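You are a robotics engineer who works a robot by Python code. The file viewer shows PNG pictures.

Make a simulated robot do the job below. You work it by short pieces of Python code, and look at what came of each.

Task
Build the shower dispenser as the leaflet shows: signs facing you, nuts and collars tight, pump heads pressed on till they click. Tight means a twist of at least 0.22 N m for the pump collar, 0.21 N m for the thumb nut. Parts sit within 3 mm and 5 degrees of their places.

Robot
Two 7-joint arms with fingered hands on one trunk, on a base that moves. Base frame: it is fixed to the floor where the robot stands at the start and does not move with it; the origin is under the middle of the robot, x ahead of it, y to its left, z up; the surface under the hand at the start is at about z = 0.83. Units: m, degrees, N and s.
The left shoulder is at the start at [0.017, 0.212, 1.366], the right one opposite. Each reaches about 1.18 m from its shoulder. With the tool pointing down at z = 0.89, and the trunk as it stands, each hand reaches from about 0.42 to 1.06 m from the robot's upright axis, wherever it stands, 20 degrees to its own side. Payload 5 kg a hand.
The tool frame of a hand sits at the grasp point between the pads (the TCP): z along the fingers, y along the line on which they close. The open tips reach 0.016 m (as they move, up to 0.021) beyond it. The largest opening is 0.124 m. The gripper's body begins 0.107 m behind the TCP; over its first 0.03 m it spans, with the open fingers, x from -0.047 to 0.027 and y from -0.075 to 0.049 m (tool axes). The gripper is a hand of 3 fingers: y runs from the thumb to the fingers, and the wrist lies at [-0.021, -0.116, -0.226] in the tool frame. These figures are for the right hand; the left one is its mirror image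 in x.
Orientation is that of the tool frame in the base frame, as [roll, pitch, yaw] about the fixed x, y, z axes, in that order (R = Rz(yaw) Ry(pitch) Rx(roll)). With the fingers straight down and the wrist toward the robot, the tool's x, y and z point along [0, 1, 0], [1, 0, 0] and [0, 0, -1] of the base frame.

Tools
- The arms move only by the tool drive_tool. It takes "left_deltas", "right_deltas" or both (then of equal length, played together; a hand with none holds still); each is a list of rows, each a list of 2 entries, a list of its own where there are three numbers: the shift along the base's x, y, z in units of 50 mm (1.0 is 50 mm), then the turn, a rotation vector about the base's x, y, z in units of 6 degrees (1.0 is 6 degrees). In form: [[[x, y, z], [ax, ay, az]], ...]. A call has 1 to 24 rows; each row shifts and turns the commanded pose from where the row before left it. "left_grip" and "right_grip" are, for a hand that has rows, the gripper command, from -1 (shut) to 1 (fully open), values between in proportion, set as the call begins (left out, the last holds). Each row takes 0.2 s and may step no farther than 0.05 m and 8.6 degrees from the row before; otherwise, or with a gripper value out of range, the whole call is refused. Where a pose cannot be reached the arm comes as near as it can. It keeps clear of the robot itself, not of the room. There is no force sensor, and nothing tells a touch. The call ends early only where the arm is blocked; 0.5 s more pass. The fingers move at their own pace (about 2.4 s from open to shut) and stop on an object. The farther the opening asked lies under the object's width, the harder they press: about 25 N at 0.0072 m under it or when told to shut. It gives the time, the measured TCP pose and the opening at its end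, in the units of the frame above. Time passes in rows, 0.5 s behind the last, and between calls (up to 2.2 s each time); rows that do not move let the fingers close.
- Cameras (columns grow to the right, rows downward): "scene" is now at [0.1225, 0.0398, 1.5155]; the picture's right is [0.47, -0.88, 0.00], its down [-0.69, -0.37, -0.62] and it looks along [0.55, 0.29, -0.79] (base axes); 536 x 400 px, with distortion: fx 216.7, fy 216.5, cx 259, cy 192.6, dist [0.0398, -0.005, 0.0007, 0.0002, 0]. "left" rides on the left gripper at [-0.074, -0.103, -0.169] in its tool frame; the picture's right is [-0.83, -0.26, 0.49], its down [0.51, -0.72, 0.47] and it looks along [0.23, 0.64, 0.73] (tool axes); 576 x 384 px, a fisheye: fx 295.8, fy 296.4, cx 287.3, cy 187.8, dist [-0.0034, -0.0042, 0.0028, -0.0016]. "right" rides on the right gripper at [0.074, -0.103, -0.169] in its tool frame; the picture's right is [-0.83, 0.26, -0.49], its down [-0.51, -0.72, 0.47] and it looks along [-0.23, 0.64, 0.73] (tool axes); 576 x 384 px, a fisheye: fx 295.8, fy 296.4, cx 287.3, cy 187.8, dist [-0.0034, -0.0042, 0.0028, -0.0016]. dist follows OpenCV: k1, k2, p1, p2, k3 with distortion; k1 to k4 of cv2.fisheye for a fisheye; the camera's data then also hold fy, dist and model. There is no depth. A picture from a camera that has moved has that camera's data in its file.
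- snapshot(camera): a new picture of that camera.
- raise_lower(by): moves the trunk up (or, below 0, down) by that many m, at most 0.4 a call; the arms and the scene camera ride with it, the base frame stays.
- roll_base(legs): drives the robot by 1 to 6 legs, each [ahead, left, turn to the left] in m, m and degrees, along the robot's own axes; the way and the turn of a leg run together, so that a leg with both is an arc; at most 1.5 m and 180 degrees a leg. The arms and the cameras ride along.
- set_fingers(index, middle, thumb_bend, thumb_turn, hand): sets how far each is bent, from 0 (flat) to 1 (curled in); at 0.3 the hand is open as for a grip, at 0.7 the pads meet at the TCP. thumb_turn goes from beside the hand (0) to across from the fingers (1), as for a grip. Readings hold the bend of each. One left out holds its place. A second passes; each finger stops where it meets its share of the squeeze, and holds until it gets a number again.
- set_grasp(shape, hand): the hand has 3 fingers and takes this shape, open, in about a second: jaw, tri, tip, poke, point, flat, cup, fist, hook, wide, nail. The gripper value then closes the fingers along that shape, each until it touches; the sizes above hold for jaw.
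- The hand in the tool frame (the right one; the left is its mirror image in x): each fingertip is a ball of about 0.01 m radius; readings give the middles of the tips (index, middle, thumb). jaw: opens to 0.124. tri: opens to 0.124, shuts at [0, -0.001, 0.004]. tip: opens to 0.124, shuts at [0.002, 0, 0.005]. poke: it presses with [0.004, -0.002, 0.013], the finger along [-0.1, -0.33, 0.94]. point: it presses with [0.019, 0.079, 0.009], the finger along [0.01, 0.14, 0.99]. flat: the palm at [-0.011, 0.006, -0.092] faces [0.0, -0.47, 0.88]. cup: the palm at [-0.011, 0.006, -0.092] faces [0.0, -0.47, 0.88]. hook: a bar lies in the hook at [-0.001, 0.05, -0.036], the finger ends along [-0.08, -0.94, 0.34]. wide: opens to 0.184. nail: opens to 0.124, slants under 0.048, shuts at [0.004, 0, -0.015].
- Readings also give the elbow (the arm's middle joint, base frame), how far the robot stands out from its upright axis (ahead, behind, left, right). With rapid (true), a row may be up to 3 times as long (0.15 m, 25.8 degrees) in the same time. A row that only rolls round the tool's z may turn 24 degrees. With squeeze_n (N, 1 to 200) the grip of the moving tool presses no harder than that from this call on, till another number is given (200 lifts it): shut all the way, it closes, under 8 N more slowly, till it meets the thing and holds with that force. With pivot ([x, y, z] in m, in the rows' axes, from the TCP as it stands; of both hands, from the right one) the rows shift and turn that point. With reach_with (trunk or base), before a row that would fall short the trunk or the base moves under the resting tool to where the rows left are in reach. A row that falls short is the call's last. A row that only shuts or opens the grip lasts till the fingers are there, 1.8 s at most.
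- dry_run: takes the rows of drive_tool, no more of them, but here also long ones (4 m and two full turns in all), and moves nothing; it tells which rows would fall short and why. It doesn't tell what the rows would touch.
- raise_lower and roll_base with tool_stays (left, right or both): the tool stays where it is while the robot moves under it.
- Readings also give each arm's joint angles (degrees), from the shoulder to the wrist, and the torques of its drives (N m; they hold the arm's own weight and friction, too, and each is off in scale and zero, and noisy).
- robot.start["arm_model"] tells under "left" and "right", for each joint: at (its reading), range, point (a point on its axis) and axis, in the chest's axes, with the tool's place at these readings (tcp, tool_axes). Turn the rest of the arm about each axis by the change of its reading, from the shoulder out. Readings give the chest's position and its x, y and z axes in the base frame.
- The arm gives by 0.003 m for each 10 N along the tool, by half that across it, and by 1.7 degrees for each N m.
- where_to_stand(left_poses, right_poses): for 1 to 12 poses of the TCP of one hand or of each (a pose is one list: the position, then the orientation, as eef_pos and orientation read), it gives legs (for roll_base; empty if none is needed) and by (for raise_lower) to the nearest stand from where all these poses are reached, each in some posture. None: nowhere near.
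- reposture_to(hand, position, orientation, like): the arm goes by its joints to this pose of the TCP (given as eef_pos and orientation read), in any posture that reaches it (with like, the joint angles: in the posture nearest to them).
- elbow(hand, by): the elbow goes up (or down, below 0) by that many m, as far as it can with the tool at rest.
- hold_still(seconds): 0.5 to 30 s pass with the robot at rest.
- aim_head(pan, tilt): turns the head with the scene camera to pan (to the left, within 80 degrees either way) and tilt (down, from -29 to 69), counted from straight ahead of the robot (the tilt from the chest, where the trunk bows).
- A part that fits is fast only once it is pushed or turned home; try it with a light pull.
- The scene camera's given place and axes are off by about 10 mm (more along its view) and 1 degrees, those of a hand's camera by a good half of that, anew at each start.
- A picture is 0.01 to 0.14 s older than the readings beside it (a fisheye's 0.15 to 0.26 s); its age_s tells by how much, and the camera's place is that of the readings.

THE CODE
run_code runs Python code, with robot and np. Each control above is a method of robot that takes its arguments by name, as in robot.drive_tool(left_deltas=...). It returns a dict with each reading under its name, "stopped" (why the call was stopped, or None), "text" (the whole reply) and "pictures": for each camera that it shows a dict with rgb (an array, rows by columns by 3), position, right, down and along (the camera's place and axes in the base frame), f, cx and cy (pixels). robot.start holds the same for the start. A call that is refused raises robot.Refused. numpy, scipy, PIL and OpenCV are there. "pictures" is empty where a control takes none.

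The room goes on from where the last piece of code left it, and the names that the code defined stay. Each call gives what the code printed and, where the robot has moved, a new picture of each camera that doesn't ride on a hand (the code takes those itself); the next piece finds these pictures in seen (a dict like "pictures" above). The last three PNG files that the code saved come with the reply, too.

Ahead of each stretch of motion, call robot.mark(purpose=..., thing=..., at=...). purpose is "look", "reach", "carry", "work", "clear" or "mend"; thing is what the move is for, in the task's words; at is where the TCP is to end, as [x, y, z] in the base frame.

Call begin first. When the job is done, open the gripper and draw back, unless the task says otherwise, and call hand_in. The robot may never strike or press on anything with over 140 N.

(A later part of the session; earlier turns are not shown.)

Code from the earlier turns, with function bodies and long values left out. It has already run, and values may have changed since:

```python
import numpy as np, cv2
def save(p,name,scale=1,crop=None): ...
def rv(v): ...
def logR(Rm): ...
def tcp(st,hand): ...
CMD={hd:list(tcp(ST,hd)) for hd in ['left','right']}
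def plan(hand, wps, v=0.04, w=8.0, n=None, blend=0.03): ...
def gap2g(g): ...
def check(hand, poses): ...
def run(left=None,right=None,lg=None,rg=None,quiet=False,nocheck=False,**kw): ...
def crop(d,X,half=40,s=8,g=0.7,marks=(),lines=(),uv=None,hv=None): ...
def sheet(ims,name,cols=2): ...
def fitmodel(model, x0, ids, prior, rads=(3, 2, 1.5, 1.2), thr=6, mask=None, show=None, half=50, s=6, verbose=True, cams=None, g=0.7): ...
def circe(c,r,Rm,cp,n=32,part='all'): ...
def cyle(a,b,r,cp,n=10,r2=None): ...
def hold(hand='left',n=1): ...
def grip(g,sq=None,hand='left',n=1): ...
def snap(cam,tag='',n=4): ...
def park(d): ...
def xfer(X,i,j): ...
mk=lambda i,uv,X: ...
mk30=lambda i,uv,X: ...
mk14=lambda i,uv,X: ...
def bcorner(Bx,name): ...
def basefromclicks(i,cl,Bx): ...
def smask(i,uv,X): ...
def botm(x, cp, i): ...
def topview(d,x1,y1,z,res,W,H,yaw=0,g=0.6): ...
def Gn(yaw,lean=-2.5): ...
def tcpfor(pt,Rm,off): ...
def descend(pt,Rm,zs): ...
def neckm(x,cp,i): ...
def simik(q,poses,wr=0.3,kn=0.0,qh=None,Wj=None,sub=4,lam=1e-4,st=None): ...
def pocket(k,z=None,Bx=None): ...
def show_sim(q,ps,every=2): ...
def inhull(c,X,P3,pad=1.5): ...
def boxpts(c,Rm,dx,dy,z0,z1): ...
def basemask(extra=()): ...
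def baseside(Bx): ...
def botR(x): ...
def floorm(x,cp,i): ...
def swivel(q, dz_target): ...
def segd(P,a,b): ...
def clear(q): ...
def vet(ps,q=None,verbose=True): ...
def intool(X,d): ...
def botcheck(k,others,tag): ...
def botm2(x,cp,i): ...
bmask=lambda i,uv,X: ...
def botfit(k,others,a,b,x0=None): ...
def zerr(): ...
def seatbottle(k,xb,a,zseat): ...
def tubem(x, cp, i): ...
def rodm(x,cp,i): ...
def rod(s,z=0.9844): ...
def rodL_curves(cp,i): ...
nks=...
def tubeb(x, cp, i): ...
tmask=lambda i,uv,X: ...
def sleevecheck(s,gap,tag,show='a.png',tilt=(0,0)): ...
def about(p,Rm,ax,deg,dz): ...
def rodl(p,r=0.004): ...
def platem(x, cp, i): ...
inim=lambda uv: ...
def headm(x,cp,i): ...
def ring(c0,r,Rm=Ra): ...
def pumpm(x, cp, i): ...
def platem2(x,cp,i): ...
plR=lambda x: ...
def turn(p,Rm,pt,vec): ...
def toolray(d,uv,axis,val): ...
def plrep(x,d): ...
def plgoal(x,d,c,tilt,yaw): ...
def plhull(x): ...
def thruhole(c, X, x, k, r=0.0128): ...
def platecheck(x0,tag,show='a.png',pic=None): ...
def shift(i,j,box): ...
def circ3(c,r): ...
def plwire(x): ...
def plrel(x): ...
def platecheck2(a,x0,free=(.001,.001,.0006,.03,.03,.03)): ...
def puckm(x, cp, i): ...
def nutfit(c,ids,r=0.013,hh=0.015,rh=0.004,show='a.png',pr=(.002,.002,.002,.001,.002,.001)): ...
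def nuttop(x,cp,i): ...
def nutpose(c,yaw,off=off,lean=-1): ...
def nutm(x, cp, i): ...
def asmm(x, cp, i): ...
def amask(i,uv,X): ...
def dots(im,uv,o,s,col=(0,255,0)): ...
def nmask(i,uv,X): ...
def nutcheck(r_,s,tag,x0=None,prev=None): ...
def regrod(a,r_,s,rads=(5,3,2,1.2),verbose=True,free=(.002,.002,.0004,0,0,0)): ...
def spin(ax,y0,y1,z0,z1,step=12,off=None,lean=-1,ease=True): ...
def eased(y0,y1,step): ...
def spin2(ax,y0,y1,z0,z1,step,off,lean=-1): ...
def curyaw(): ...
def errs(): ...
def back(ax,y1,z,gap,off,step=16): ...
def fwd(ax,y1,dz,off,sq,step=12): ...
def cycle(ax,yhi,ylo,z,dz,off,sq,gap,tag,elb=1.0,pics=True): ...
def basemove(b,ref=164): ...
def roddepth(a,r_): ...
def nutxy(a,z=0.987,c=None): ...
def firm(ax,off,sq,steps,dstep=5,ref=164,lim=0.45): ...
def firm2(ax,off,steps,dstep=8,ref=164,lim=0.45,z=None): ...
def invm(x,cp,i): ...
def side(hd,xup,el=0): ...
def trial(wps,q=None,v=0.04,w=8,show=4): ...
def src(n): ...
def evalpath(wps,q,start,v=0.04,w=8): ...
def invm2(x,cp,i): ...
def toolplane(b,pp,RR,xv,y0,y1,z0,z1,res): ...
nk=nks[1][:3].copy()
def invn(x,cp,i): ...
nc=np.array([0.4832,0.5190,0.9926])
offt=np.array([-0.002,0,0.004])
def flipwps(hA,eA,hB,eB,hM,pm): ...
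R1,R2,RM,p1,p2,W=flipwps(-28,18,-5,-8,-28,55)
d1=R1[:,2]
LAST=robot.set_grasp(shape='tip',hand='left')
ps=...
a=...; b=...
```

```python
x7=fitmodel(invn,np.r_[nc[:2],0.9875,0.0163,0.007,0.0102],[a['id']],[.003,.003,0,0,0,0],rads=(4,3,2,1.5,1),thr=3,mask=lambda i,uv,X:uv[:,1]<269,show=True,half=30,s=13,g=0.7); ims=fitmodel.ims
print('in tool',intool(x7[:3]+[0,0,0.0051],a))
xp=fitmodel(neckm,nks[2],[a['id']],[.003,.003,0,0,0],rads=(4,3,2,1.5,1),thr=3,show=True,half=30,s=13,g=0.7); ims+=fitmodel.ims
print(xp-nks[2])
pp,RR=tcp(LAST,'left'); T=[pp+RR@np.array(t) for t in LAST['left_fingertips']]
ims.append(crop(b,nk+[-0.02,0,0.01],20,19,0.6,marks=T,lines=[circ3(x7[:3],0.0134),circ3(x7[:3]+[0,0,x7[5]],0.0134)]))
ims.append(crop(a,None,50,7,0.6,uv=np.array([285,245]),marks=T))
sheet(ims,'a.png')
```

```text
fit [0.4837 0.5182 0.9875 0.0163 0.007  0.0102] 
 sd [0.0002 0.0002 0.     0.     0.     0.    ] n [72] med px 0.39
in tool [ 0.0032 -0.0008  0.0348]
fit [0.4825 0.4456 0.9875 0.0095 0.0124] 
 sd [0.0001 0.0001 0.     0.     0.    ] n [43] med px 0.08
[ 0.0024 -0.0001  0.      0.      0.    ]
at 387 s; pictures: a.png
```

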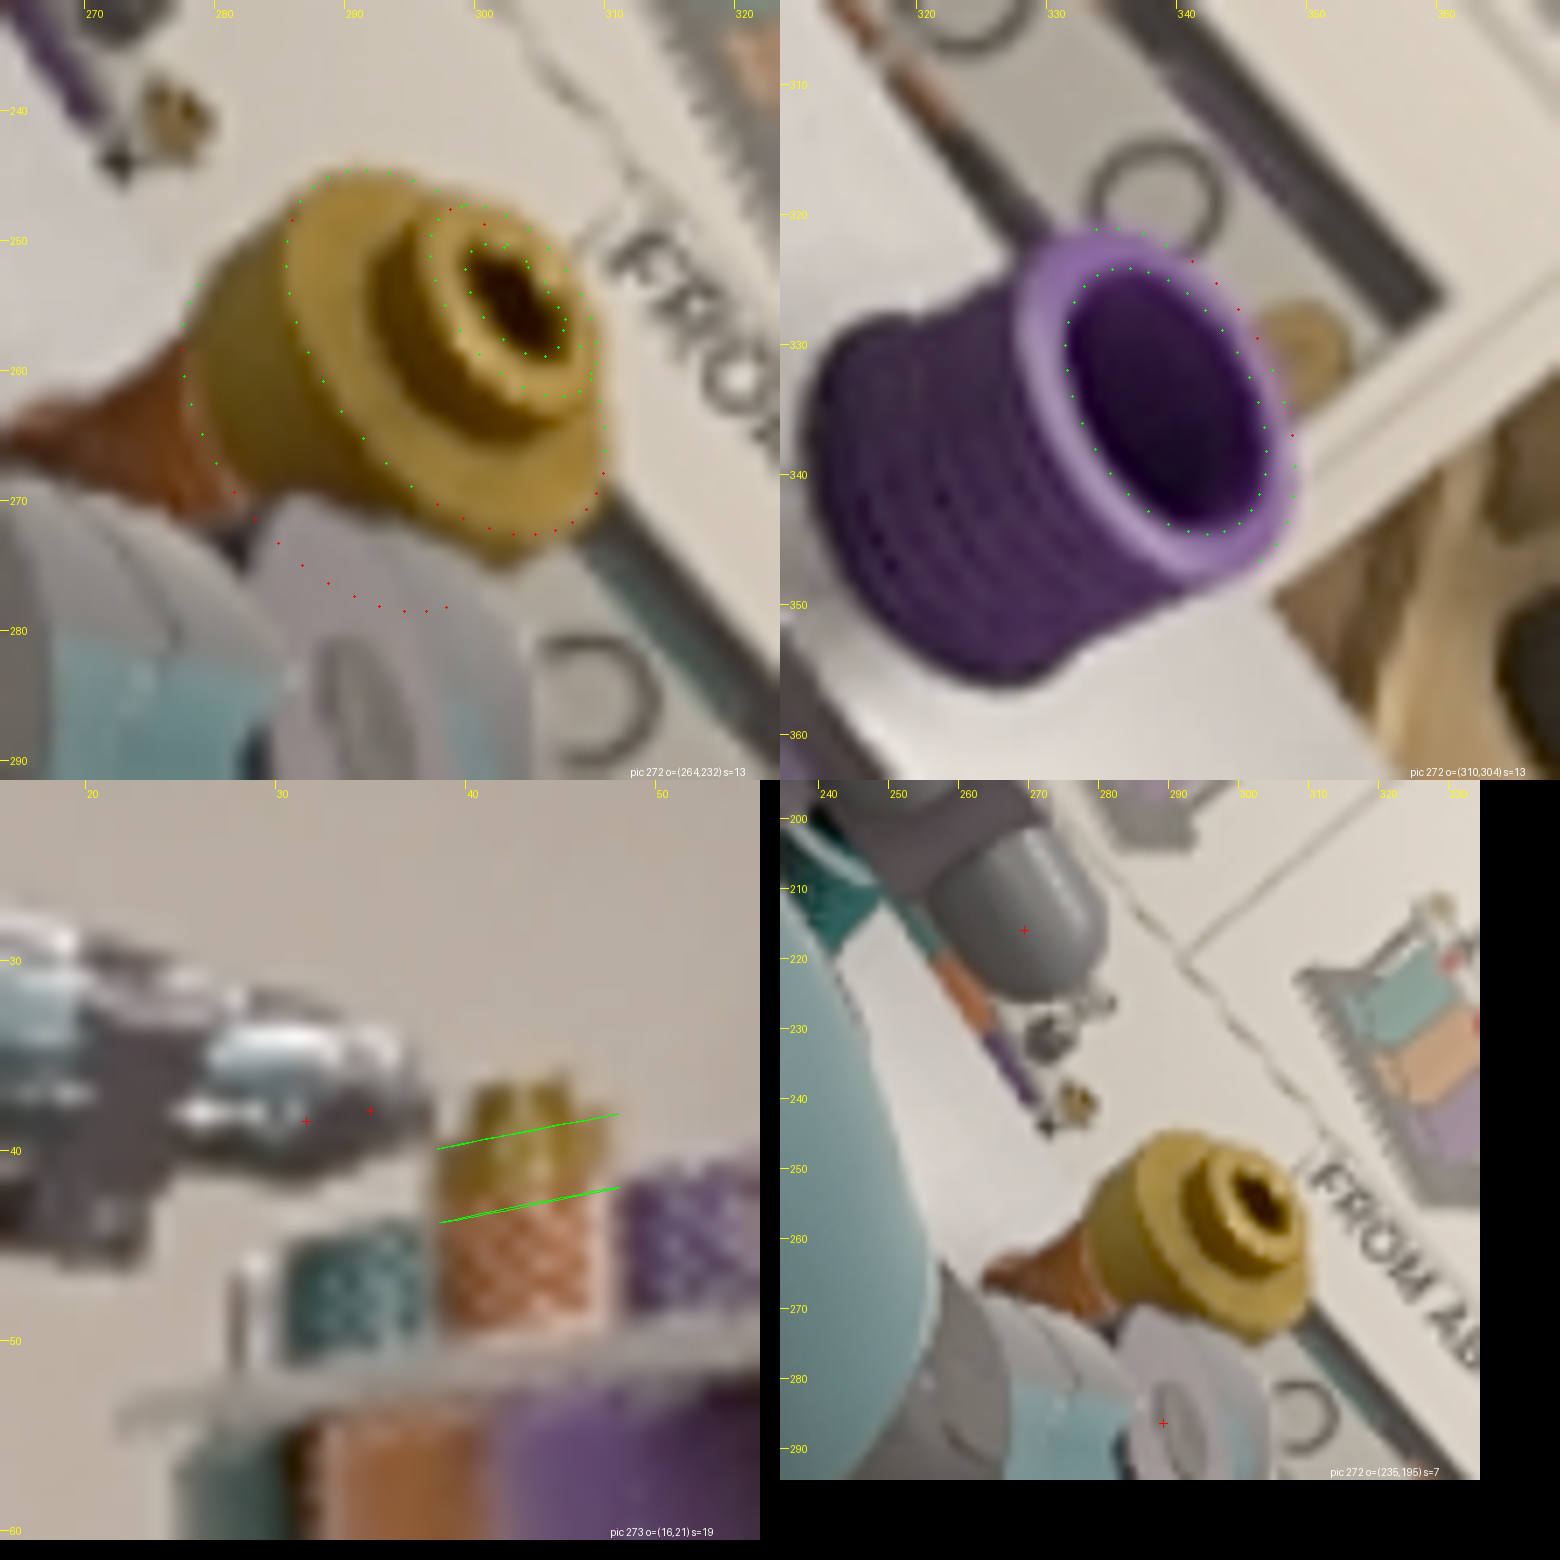

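```python
p1=CMD['left'][0]+R1@np.array([0.0033,-0.0003,0.030])+[0,0,0.0005]; print(p1)
ps=plan('left',[(p1-0.012*d1+[0,0,0.001],R1),(p1,R1)],v=0.007,blend=0.003)
run(ps+[ps[-1]]); print(LAST['left_fingertips'])
a=snap('left','nut2 side at'); b=park(snap('right','nut2 side at'))
x8=fitmodel(invn,x7,[a['id']],[.003,.003,0,0,0,0],rads=(4,3,2,1.5,1),thr=3,mask=lambda i,uv,X:(uv[:,1]<268)&(uv[:,1]>230),show=True,half=40,s=10,g=0.7); ims=fitmodel.ims
print('in tool',intool(x8[:3]+[0,0,0.0051],a))
pp,RR=tcp(LAST,'left'); T=[pp+RR@np.array(t) for t in LAST['left_fingertips']]; print(T)
ims.append(crop(b,nk+[-0.02,0,0.01],20,19,0.6,marks=T,lines=[circ3(x7[:3],0.0134),circ3(x7[:3]+[0,0,x7[5]],0.0134)]))
sheet(ims,'a.png')
```

```text
[0.4783 0.5213 0.9933]
left t 388.2 pos [0.4793 0.52   0.9951] err mm [ 1.  -1.3  1.8] ori [179.4, 72.2, 151.6] err [ 0.07 -0.26  0.17] gap 0.0431 elbow [-0.1543, 0.3323, 0.9374]
[[-0.0002, 0.0305, 0.0048], [0.0129, -0.005, -0.0574], [0.0001, -0.0321, 0.004]]
pic 274 left nut2 side at
pic 275 right nut2 side at
fit [0.4835 0.5176 0.9875 0.0163 0.007  0.0102] 
 sd [0.0001 0.0001 0.     0.     0.     0.    ] n [87] med px 0.38
in tool [ 0.0005 -0.0006  0.0064]
[array([0.4976, 0.5448, 0.9939]), array([0.4251, 0.5429, 1.0003]), array([0.4677, 0.4899, 0.9937])]
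at 388 s; pictures: scene, a.png
```

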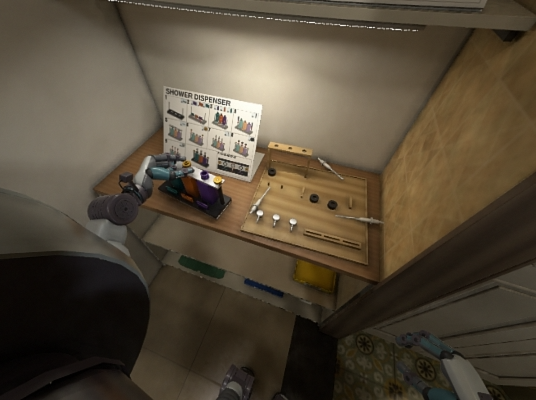

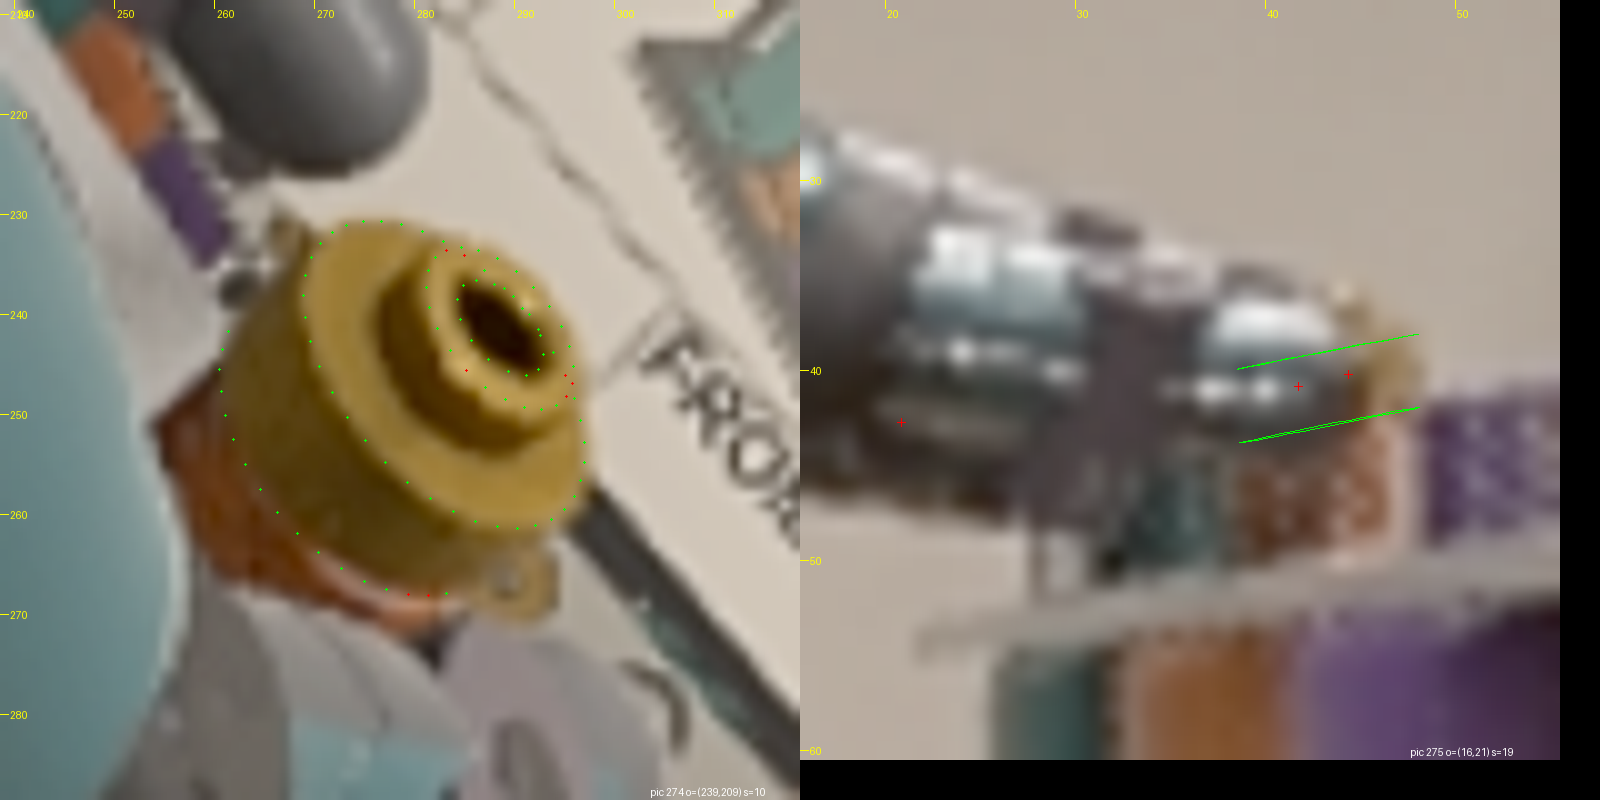

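```python
p1=p1+0.0016*d1
run([(p1,R1)],quiet=True)
grip(0.021,9,n=4)
a0=snap('left','nut2 side pinched')
ps=plan('left',[(p1+[0,0,0.012],R1)],v=0.005,blend=0.002)
run(ps+[ps[-1]]); print(LAST['left_fingertips'])
a=snap('left','nut2 side lifted'); b=park(snap('right','nut2 side lifted'))
sheet([crop(a0,None,35,10,0.7,uv=np.array([278,245])),crop(a,None,35,10,0.7,uv=np.array([278,245])),crop(b,nk+[-0.02,0,0.015],20,17,0.6)],'a.png',cols=3)
```

```text
left t 390.6 pos [0.479  0.5208 0.9943] err mm [-0.6  0.2  1.5] ori [179.4, 72.2, 151.6] err [ 0.07 -0.26  0.17] gap 0.0251 elbow [-0.156, 0.3324, 0.9345]
tips [[-0.0026, 0.0196, 0.0052], [0.0133, -0.0043, -0.0678], [0.0002, -0.0228, 0.003]] bend [0.63, 0.99, 0.61, 1.0]
pic 276 left nut2 side pinched
left t 391.8 pos [0.4794 0.5196 1.007 ] err mm [-0.2 -1.   2.2] ori [179.4, 72.2, 151.6] err [ 0.07 -0.26  0.17] gap 0.0251 elbow [-0.1528, 0.3322, 0.9347]
[[-0.0026, 0.0196, 0.0052], [0.013, -0.0026, -0.0712], [0.0002, -0.0228, 0.003]]
pic 277 left nut2 side lifted
pic 278 right nut2 side lifted
at 392 s; pictures: scene
```

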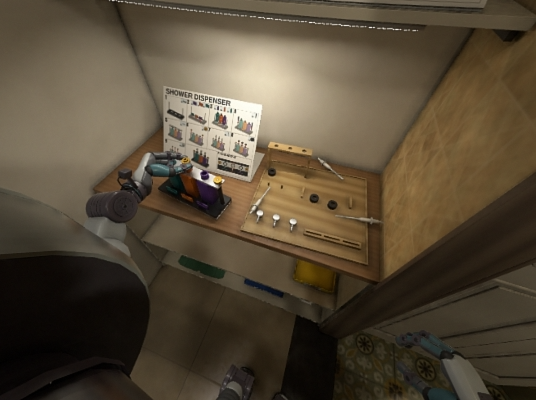

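```python
sheet([crop(a0,None,35,9,0.7,uv=np.array([278,245])),crop(a,None,35,9,0.7,uv=np.array([278,245])),crop(b,nk+[-0.02,0,0.015],20,15,0.6)],'b.png',cols=3)
```

```text
at 392 s; pictures: b.png
```

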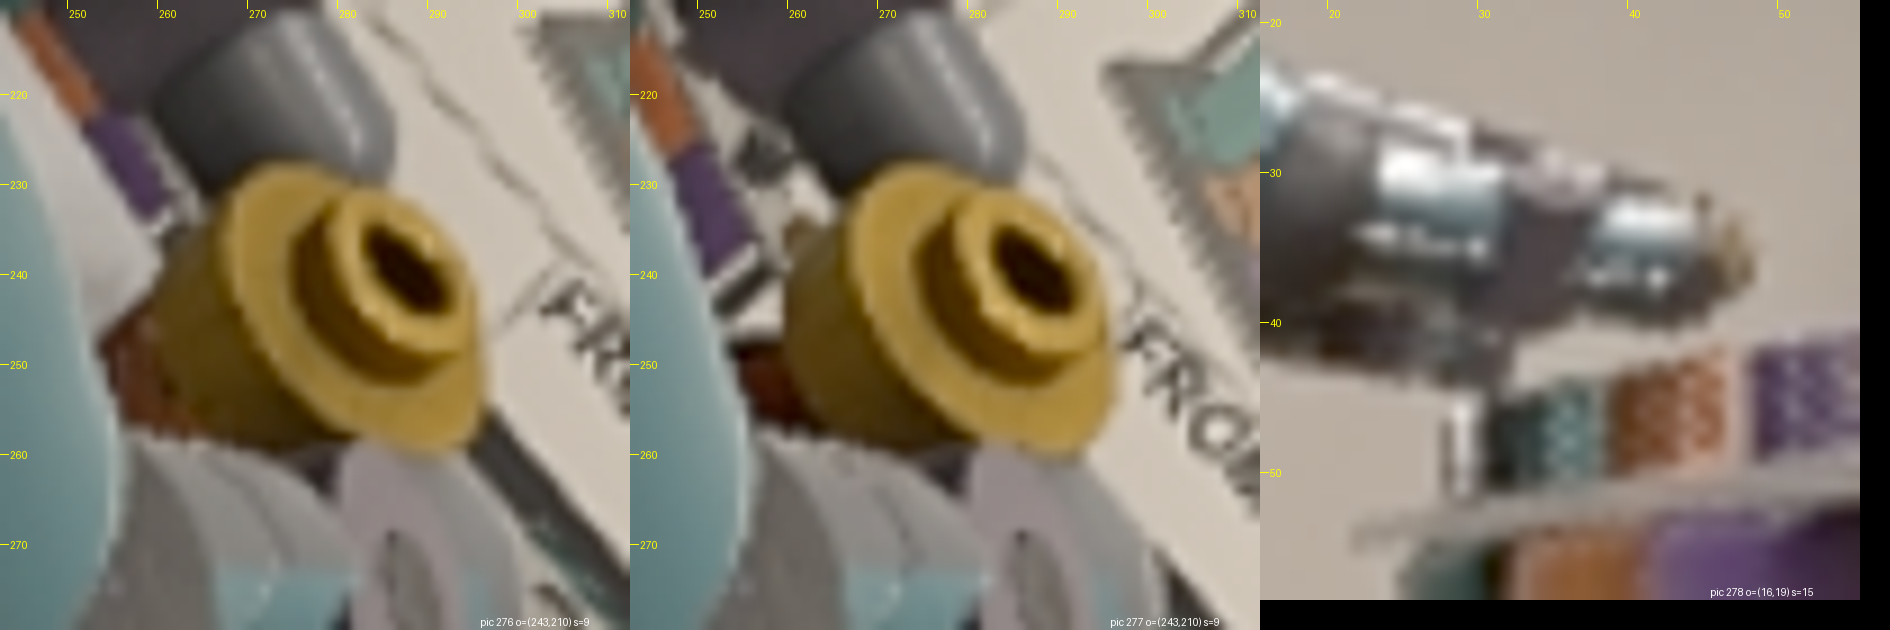

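```python
x8=fitmodel(invn,np.r_[xfer(x8[:3],274,a['id']),x8[3:]],[a['id']],[.003,.003,0,0,0,0],rads=(4,3,2,1.5,1),thr=3,mask=lambda i,uv,X:(uv[:,1]<258)&(uv[:,1]>228))
offt=intool(x8[:3]+[0,0,0.0051],a); print(offt); offt=np.array([0.0003,-0.0015,0.0042])
nk=np.array([0.481,0.5168,0.9875])
def rollwps(hB,eB,hM,pm):
    R2=side(hB,True,eB); RM=rv([0,0,hM])@rv([0,-pm,0])@Gn(90,0); p2=tcpfor(nk+[0,0,0.0051],R2,offt)
    return R2,p2,[(p1+[0.003,0,0.04],R1),(p1+[0.015,0,0.06],RM),(p2+[0.003,0,0.04],R2),(p2+[0,0,0.016],R2)]
for prm in ((-5,-8,-28,55),(-15,-8,-28,55),(-10,-5,-30,60),(-20,-8,-32,55),(5,-8,-25,55)):
    R2,p2,W=rollwps(*prm); r_,Q=evalpath(W+[(p2,R2)],LAST['left_joint angles'],CMD['left']); print(prm,r_,Q[-1].round())
R2,p2,W=rollwps(-10,-7,-30,55); ps=plan('left',W,v=0.02,w=8,blend=0.008); print(len(ps),check('left',ps))
```

```text
fit [0.4835 0.5176 0.9995 0.0163 0.007  0.0102] 
 sd [0.0001 0.0001 0.     0.     0.     0.    ] n [70] med px 0.4
[0.0009 0.0005 0.0052]
(-5, -8, -28, 55) {'marg': np.float64(2.0), 'q6': np.float64(8.0), 'elb': (np.float64(0.93), np.float64(1.3)), 'err': np.float64(0.0), 'cl': array([0.14, 0.35, 0.06, 0.08]), 'trav': np.float64(531.0), 'n': 27} [-37.  59.  19. 102.   2.  50. -44.]
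(-15, -8, -28, 55) {'marg': np.float64(2.0), 'q6': np.float64(9.0), 'elb': (np.float64(0.93), np.float64(1.3)), 'err': np.float64(0.0), 'cl': array([0.12, 0.35, 0.06, 0.06]), 'trav': np.float64(546.0), 'n': 27} [-35.  66.  15.  96.   3.  62. -43.]
(-10, -5, -30, 60) {'marg': np.float64(9.0), 'q6': np.float64(2.0), 'elb': (np.float64(0.93), np.float64(1.29)), 'err': np.float64(0.0), 'cl': array([0.13, 0.36, 0.06, 0.08]), 'trav': np.float64(499.0), 'n': 26} [-37.  62.  20. 101.  -1.  54. -38.]
(-20, -8, -32, 55) {'marg': np.float64(1.0), 'q6': np.float64(5.0), 'elb': (np.float64(0.93), np.float64(1.31)), 'err': np.float64(0.0), 'cl': array([0.11, 0.34, 0.06, 0.05]), 'trav': np.float64(574.0), 'n': 27} [-32.  70.  10.  93.   4.  67. -43.]
(5, -8, -25, 55) {'marg': np.float64(5.0), 'q6': np.float64(5.0), 'elb': (np.float64(0.93), np.float64(1.29)), 'err': np.float64(0.0), 'cl': array([0.15, 0.36, 0.06, 0.09]), 'trav': np.float64(501.0), 'n': 26} [-37.  52.  21. 108.   1.  39. -46.]
27 (True, 'every row is in reach')
at 392 s; pictures: scene
```

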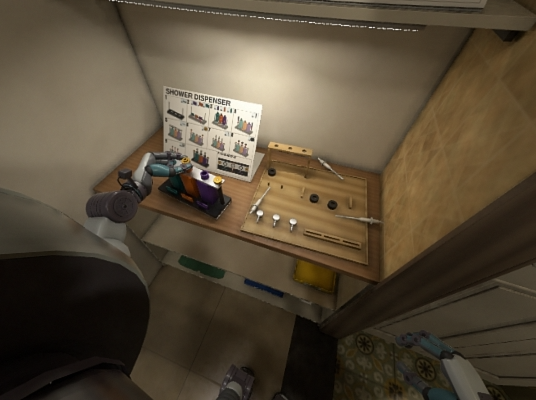

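```python
def ori(hd,el,roll): return side(hd,False,el)@rv([0,0,roll])
print(np.round(logR(ori(-28,18,0)@R1.T),2), np.round(logR(ori(0,0,180)@side(0,True).T),2), ori(0,0,90)[:,1], ori(0,0,-90)[:,1])
sg=1 if ori(0,0,90)[2,1]>0 else -1
def rollw2(hB,eB,dh,de,n=6):
    R2=side(hB,True,eB); p2=tcpfor(nk+[0,0,0.0051],R2,offt); W=[]
    for t in np.linspace(0,1,n+1)[1:]:
        bump=np.sin(np.pi*t**0.75)
        W.append((p1+(p2-p1)*t+[0.012*np.sin(np.pi*t),0,0.035+0.025*np.sin(np.pi*t)],ori(-28+(hB+28)*t+dh*bump,18+(eB-18)*t+de*bump,sg*180*t)))
    return R2,p2,W+[(p2+[0,0,0.016],R2)]
res=[]
for hB in(-15,-5):
  for dh in(-10,-20,-30):
    for de in(15,30,42):
        R2,p2,W=rollw2(hB,-7,dh,de); r_,Q=evalpath(W+[(p2,R2)],LAST['left_joint angles'],CMD['left']); print(hB,dh,de,{k:(float(v) if np.isscalar(v) else np.array(v)) for k,v in r_.items()},Q[-1].round())
```

```text
[0. 0. 0.] [-0.  0.  0.] [0. 0. 1.] [ 0.  0. -1.]
-15 -10 15 {'marg': 13.0, 'q6': 9.0, 'elb': array([0.94, 1.26]), 'err': 0.0, 'cl': array([0.1 , 0.38, 0.07, 0.06]), 'trav': 541.0, 'n': 26.0} [-34.  64.  16.  97.  -1.  61. -39.]
-15 -10 30 {'marg': 1.0, 'q6': 5.0, 'elb': array([0.92, 1.16]), 'err': 0.0, 'cl': array([0.11, 0.35, 0.12, 0.06]), 'trav': 614.0, 'n': 27.0} [   1.   18.   46.   97.  116.  -92. -171.]
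-15 -10 42 {'marg': 0.0, 'q6': 20.0, 'elb': array([0.93, 1.16]), 'err': 0.0, 'cl': array([0.11, 0.31, 0.12, 0.06]), 'trav': 576.0, 'n': 28.0} [  -0.   19.   45.   97.  117.  -91. -172.]
-15 -20 15 {'marg': 4.0, 'q6': 12.0, 'elb': array([0.91, 1.06]), 'err': 0.0, 'cl': array([0.09, 0.37, 0.12, 0.06]), 'trav': 593.0, 'n': 27.0} [   6.   14.   52.   97.  110. -100. -168.]
-15 -20 30 {'marg': 2.0, 'q6': 21.0, 'elb': array([0.92, 1.09]), 'err': 0.0, 'cl': array([0.1 , 0.32, 0.12, 0.06]), 'trav': 558.0, 'n': 27.0} [   3.   17.   48.   97.  114.  -95. -170.]
-15 -20 42 {'marg': 0.0, 'q6': 28.0, 'elb': array([0.92, 1.12]), 'err': 0.0, 'cl': array([0.11, 0.29, 0.12, 0.06]), 'trav': 542.0, 'n': 28.0} [   0.   19.   46.   97.  117.  -92. -172.]
-15 -30 15 {'marg': 4.0, 'q6': 19.0, 'elb': array([0.9 , 1.03]), 'err': 0.0, 'cl': array([0.07, 0.35, 0.1 , 0.06]), 'trav': 586.0, 'n': 28.0} [   8.   12.   53.   97.  109. -101. -168.]
-15 -30 30 {'marg': 3.0, 'q6': 23.0, 'elb': array([0.91, 1.07]), 'err': 0.0, 'cl': array([0.09, 0.3 , 0.1 , 0.06]), 'trav': 565.0, 'n': 28.0} [   4.   15.   50.   97.  112.  -97. -169.]
-15 -30 42 {'marg': 1.0, 'q6': 29.0, 'elb': array([0.92, 1.1 ]), 'err': 0.0, 'cl': array([0.1 , 0.26, 0.1 , 0.06]), 'trav': 552.0, 'n': 29.0} [   2.   17.   47.   97.  115.  -94. -171.]
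-5 -10 15 {'marg': 16.0, 'q6': 1.0, 'elb': array([0.94, 1.24]), 'err': 0.0, 'cl': array([0.12, 0.4 , 0.07, 0.08]), 'trav': 489.0, 'n': 26.0} [-36.  57.  21. 103.  -2.  50. -40.]
-5 -10 30 {'marg': 0.0, 'q6': 6.0, 'elb': array([0.94, 1.31]), 'err': 0.0, 'cl': array([0.12, 0.36, 0.06, 0.08]), 'trav': 529.0, 'n': 26.0} [-41.  64.  18. 103.  11.  50. -50.]
-5 -10 42 {'marg': 0.0, 'q6': 15.0, 'elb': array([0.92, 1.18]), 'err': 0.0, 'cl': array([0.13, 0.32, 0.11, 0.08]), 'trav': 586.0, 'n': 27.0} [  -4.   15.   46.  103.  115.  -81. -172.]
-5 -20 15 {'marg': 4.0, 'q6': 10.0, 'elb': array([0.9 , 1.07]), 'err': 0.0, 'cl': array([0.1 , 0.38, 0.13, 0.08]), 'trav': 592.0, 'n': 26.0} [   3.    9.   53.  103.  107.  -90. -168.]
-5 -20 30 {'marg': 2.0, 'q6': 19.0, 'elb': array([0.91, 1.1 ]), 'err': 0.0, 'cl': array([0.11, 0.34, 0.13, 0.08]), 'trav': 550.0, 'n': 27.0} [  -1.   12.   49.  103.  111.  -85. -170.]
-5 -20 42 {'marg': 1.0, 'q6': 26.0, 'elb': array([0.92, 1.13]), 'err': 0.0, 'cl': array([0.12, 0.3 , 0.13, 0.08]), 'trav': 533.0, 'n': 28.0} [  -3.   15.   47.  103.  114.  -82. -171.]
-5 -30 15 {'marg': 4.0, 'q6': 18.0, 'elb': array([0.9 , 1.04]), 'err': 0.0, 'cl': array([0.09, 0.36, 0.12, 0.07]), 'trav': 581.0, 'n': 27.0} [   5.    8.   54.  103.  106.  -92. -168.]
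-5 -30 30 {'marg': 3.0, 'q6': 23.0, 'elb': array([0.9 , 1.07]), 'err': 0.0, 'cl': array([0.1 , 0.31, 0.12, 0.08]), 'trav': 556.0, 'n': 28.0} [   1.   11.   51.  103.  109.  -87. -169.]
-5 -30 42 {'marg': 1.0, 'q6': 29.0, 'elb': array([0.91, 1.1 ]), 'err': 0.0, 'cl': array([0.11, 0.27, 0.12, 0.08]), 'trav': 538.0, 'n': 29.0} [  -1.   13.   48.  103.  112.  -84. -171.]
at 392 s; pictures: none, as the robot has not moved
```

```python
R2,p2,W=rollw2(-10,-7,-22,28); ps=plan('left',W,v=0.02,w=8,blend=0.008); print(len(ps),check('left',ps))
robot.mark(purpose='mend',thing='thumb nut',at=p2.tolist())
if vet(ps):
    run(ps[:15]); print(LAST['left_joint angles'],LAST['left_fingertips'])
    a1=snap('left','nut2 mid roll')
    ims=[crop(a1,None,35,9,0.7,uv=np.array([278,245]))]
    if LAST['left_finger_gap']>0.023 and vet(ps[15:]):
        run(ps[15:]+[ps[-1]]); print(LAST['left_joint angles'],LAST['left_fingertips'])
        a=snap('left','nut2 rolled'); b=park(snap('right','nut2 rolled')); save(a,'b.png',2)
        ims+=[crop(a,None,35,9,0.7,uv=np.array([278,245])),crop(b,nk+[-0.02,0,0.015],20,15,0.6)]
    sheet(ims,'a.png',cols=3)
```

```text
27 (True, 'every row is in reach')
rows 27 clear asm/shelf/wall/table [0.103 0.332 0.12  0.086] err 0.0 margin [37. 37. 97. 19. 38. 24.  4.] end [   2.   14.   50.  101.  112.  -91. -168.] [-0.02  0.35  0.91]
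left t 395.3 pos [0.4901 0.518  1.0514] err mm [0.9 0.  0.7] ori [118.6, -12.9, 47.7] err [ 0.2  -0.38  0.03] gap 0.0251 elbow [-0.0494, 0.4652, 0.9627]
[-2.4, 29.2, 41.4, 99.6, 125.4, -73.2, -87.8] [[-0.0026, 0.0196, 0.0052], [0.013, -0.0026, -0.0712], [-0.0016, -0.023, 0.003]]
pic 279 left nut2 mid roll
rows 12 clear asm/shelf/wall/table [0.103 0.338 0.12  0.086] err 0.0 margin [65. 37. 97. 41. 37. 25.  4.] end [   2.   14.   50.  102.  112.  -90. -168.] [-0.03  0.36  0.91]
left t 398.3 pos [0.4762 0.5149 1.0099] err mm [-0.5 -1.1  2.1] ori [-2.0, -83.0, 171.8] err [ 0.24 -0.04 -0.19] gap 0.0253 elbow [-0.0215, 0.3539, 0.9096]
[2.3, 14.1, 50.1, 101.6, 111.7, -91.0, -167.5] [[-0.0026, 0.0196, 0.0052], [0.013, -0.0026, -0.0712], [-0.0006, -0.023, 0.0025]]
pic 280 left nut2 rolled
pic 281 right nut2 rolled
at 398 s; pictures: scene, b.png, a.png
```

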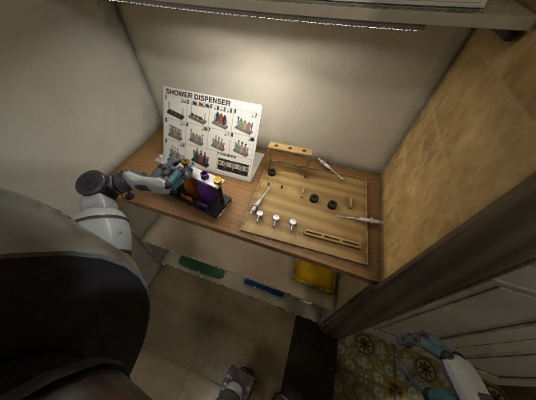

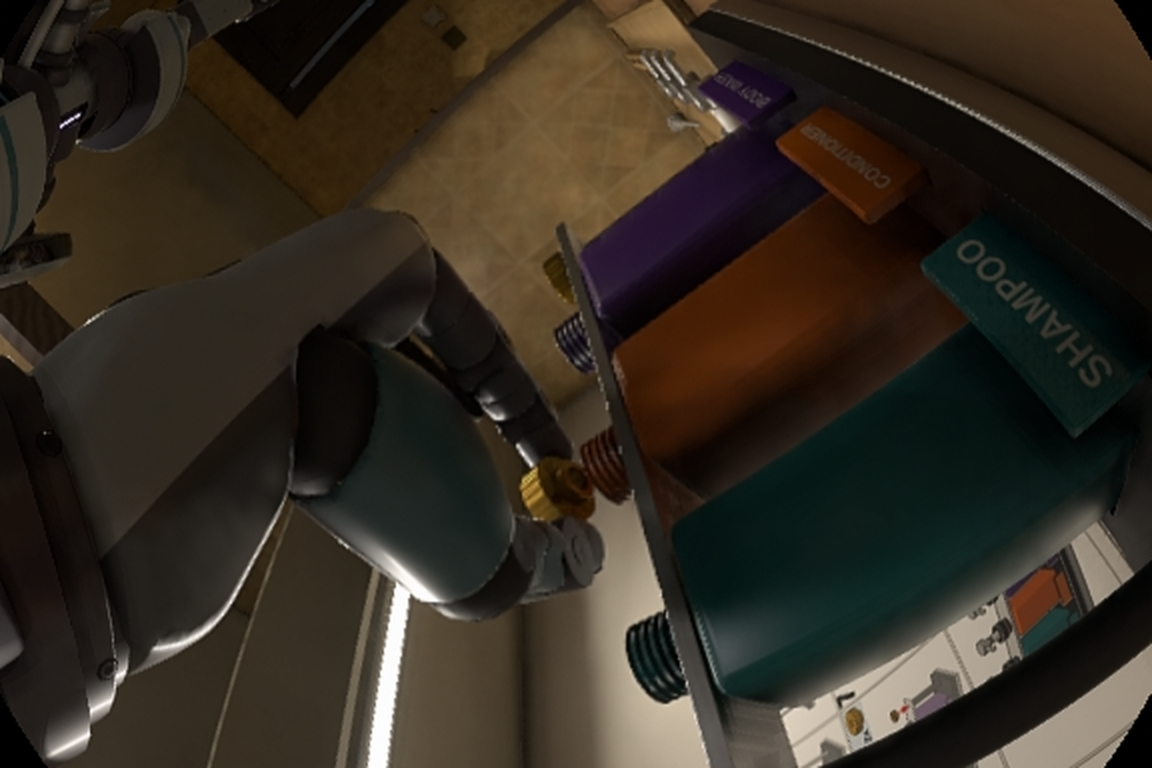

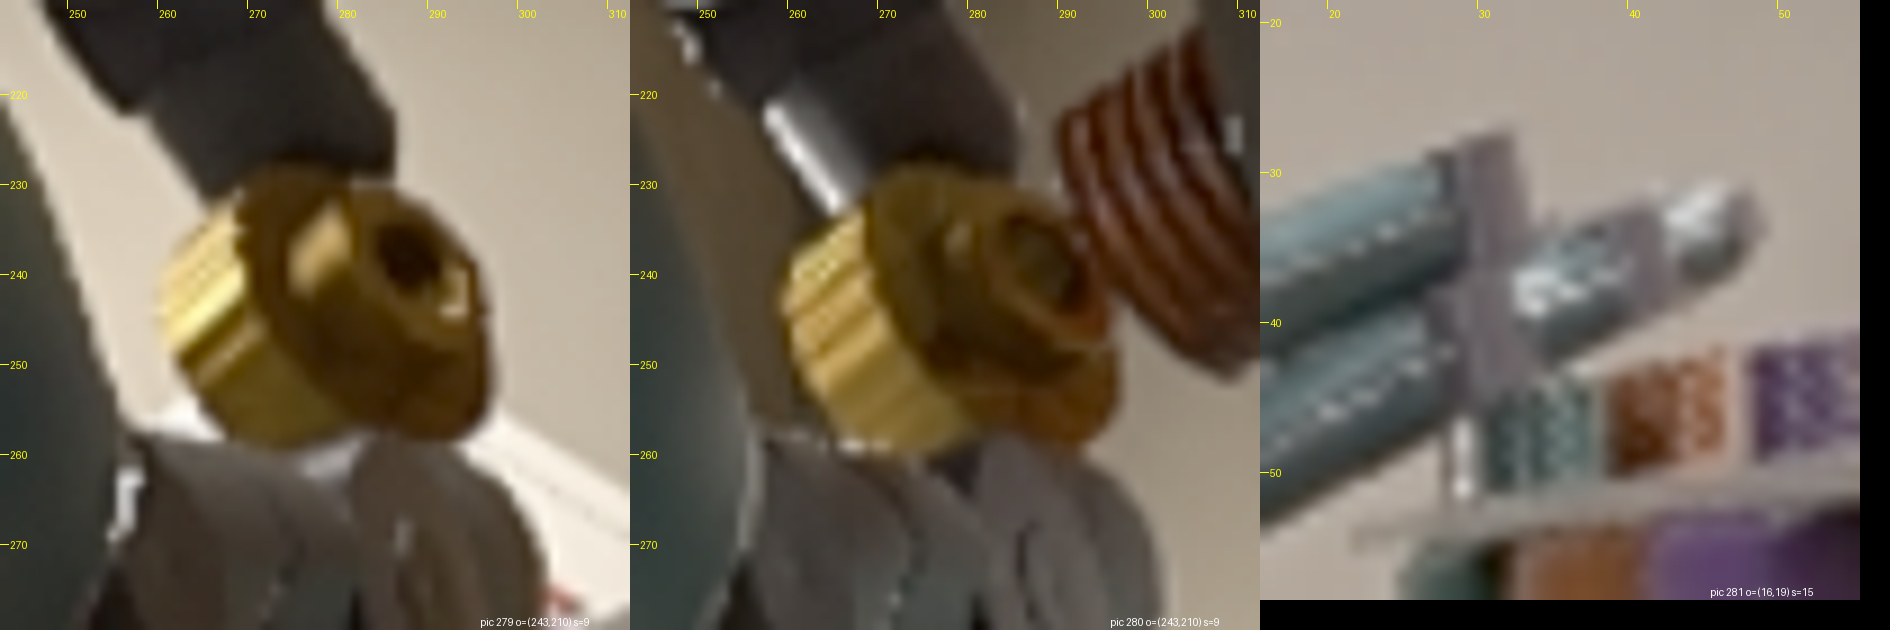

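```python
pp,RR=tcp(LAST,'left'); ax_=R2@R1.T@np.array([0,0,1.]); print('hub dir',ax_)
def nutg(x,cp,i):
    n=rv([x[3],x[4],0])@np.array([0,0,-1.]); Rm=rv([x[3],x[4],0]); c=np.array(x[:3])
    return [circe(c+n*0.0051,0.0134,Rm,cp,40),circe(c-n*0.0051,0.0134,Rm,cp,40,'near'),circe(c+n*0.0112,0.007,Rm,cp,24),circe(c+n*0.0112,0.0041,Rm,cp,14)]
c0=xfer(x8[:3]+[0,0,0.0051],277,a['id']); t0=np.degrees([np.arcsin(ax_[1]),-np.arcsin(ax_[0])])
xg=fitmodel(nutg,np.r_[c0,t0],[a['id']],[.0008,.0008,.0008,3,3],rads=(2,1.5,1),thr=2,mask=lambda i,uv,X:(uv[:,1]<258)&(uv[:,1]>228),show=True,half=40,s=10,g=0.55); ims=fitmodel.ims
hubb=xg[:3]+rv([xg[3],xg[4],0])@np.array([0,0,-0.0112]); print('band mid',xg[:3],'hub bottom',hubb)
def neckc(x,cp,i): return [circe(x[:3],0.0122,np.eye(3),cp,32,'near')]+cyle(np.array(x[:3])-[0,0,0.01],x[:3],0.0124,cp,8)
xn=fitmodel(neckc,nk,[a['id']],[.002,.002,.0005],rads=(3,2,1.5,1),thr=3,show=True,half=40,s=10,g=0.55); ims+=fitmodel.ims
sheet(ims,'a.png'); print('hub-neck',hubb-xn)
```

```text
hub dir [-0.1879  0.0331 -0.9816]
fit [ 0.4793  0.5148  1.009   4.0795 11.3873] 
 sd [0.001  0.001  0.0006 0.9168 0.7347] n [73] med px 0.25
band mid [0.4793 0.5148 1.009 ] hub bottom [0.4771 0.5156 0.9981]
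fit [0.4797 0.5177 0.9892] 
 sd [0.0012 0.0012 0.0007] n [29] med px 0.17
hub-neck [-0.0026 -0.002   0.0089]
at 398 s; pictures: a.png
```

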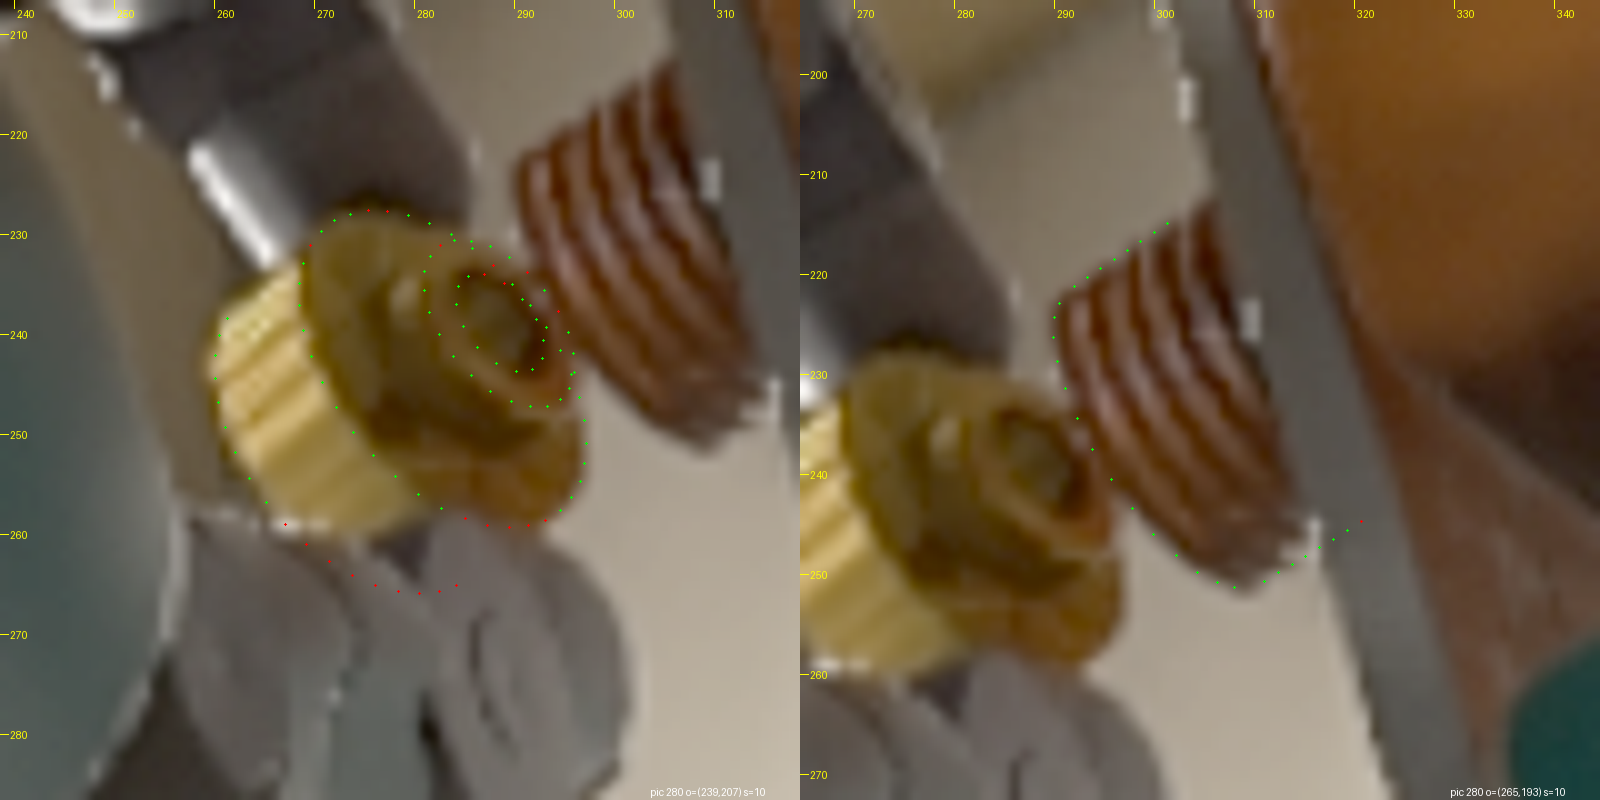

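```python
pa=CMD['left'][0]+[0.0027,0.0015,0]
ps=plan('left',[(pa-[0,0,0.005],R2),(pa-[0,0,0.0150],R2)],v=0.004,blend=0.001)
run(ps+[ps[-1]]); print(LAST['left_fingertips'])
a=snap('left','nut2 in mouth'); b=park(snap('right','nut2 in mouth'))
sheet([crop(a,None,40,10,0.55,uv=np.array([285,240])),crop(b,nk+[-0.02,0,0.015],20,17,0.6)],'a.png')
```

```text
left t 399.7 pos [0.4792 0.5167 0.9961] err mm [-0.2 -0.8  3.3] ori [-1.2, -83.1, 170.9] err [ 0.16  0.07 -0.29] gap 0.0238 elbow [-0.0228, 0.3505, 0.9104]
[[-0.0026, 0.0196, 0.0052], [0.013, -0.0026, -0.0712], [0.0012, -0.0229, 0.0035]]
pic 282 left nut2 in mouth
pic 283 right nut2 in mouth
at 400 s; pictures: scene, a.png
```

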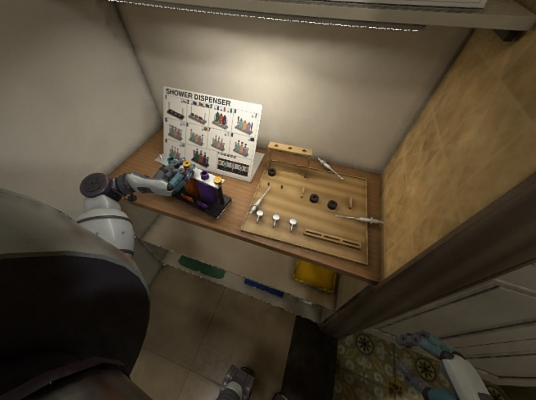

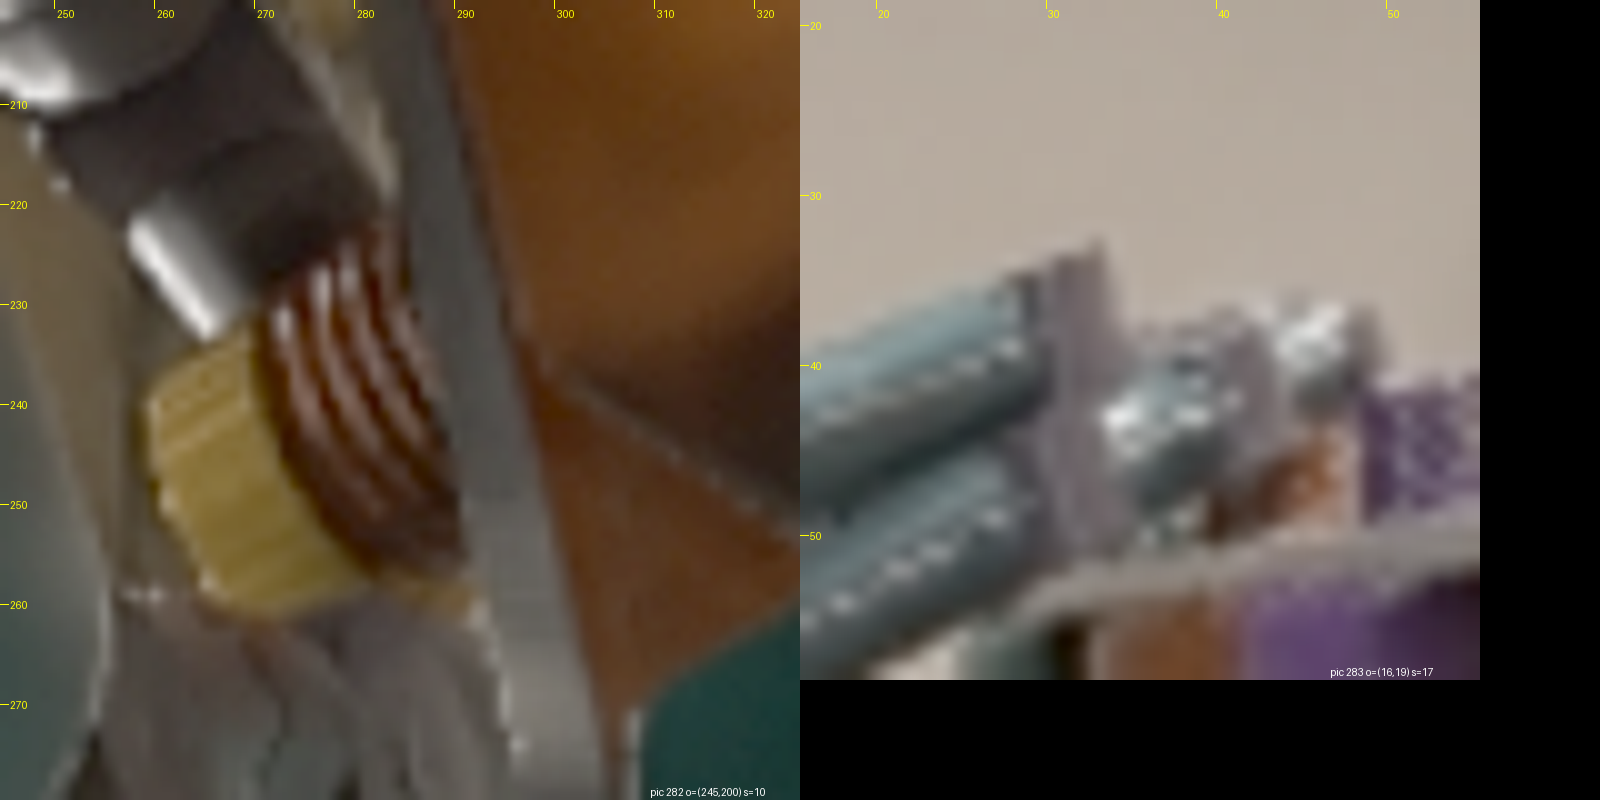

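```python
pa=CMD['left'][0].copy(); d2=R2[:,2]
robot.mark(purpose='mend',thing='thumb nut',at=(pa-0.03*d2+[0,0,0.02]).tolist())
run(hold('left',4),lg=gap2g(0.044),nocheck=True); print(LAST['left_fingertips'])
ps=plan('left',[(pa-0.012*d2+[0,0,0.006],R2),(pa-0.03*d2+[0,0,0.025],R2)],v=0.012,blend=0.005)
run(ps+[ps[-1]])
a=snap('left','nut2 flipped'); b=park(snap('right','nut2 flipped'))
sheet([crop(a,nk,40,10,0.55),crop(b,nk+[-0.02,0,0.015],20,17,0.6)],'a.png')
```

```text
left t 401.7 pos [0.4795 0.5168 0.9956] err mm [ 0.1 -0.7  2.8] ori [-1.2, -83.1, 170.9] err [ 0.16  0.07 -0.29] gap 0.0411 elbow [-0.0228, 0.3505, 0.9104]
[[-0.0011, 0.0318, 0.0051], [0.0133, -0.0044, -0.057], [0.0001, -0.0333, 0.0039]]
left t 402.8 pos [0.4513 0.5214 1.016 ] err mm [ 1.3 -1.3  1.9] ori [-2.2, -83.2, 171.9] err [ 0.29  0.16 -0.28] gap 0.0411 elbow [-0.0401, 0.3535, 0.9111]
pic 284 left nut2 flipped
pic 285 right nut2 flipped
at 403 s; pictures: scene, a.png
```

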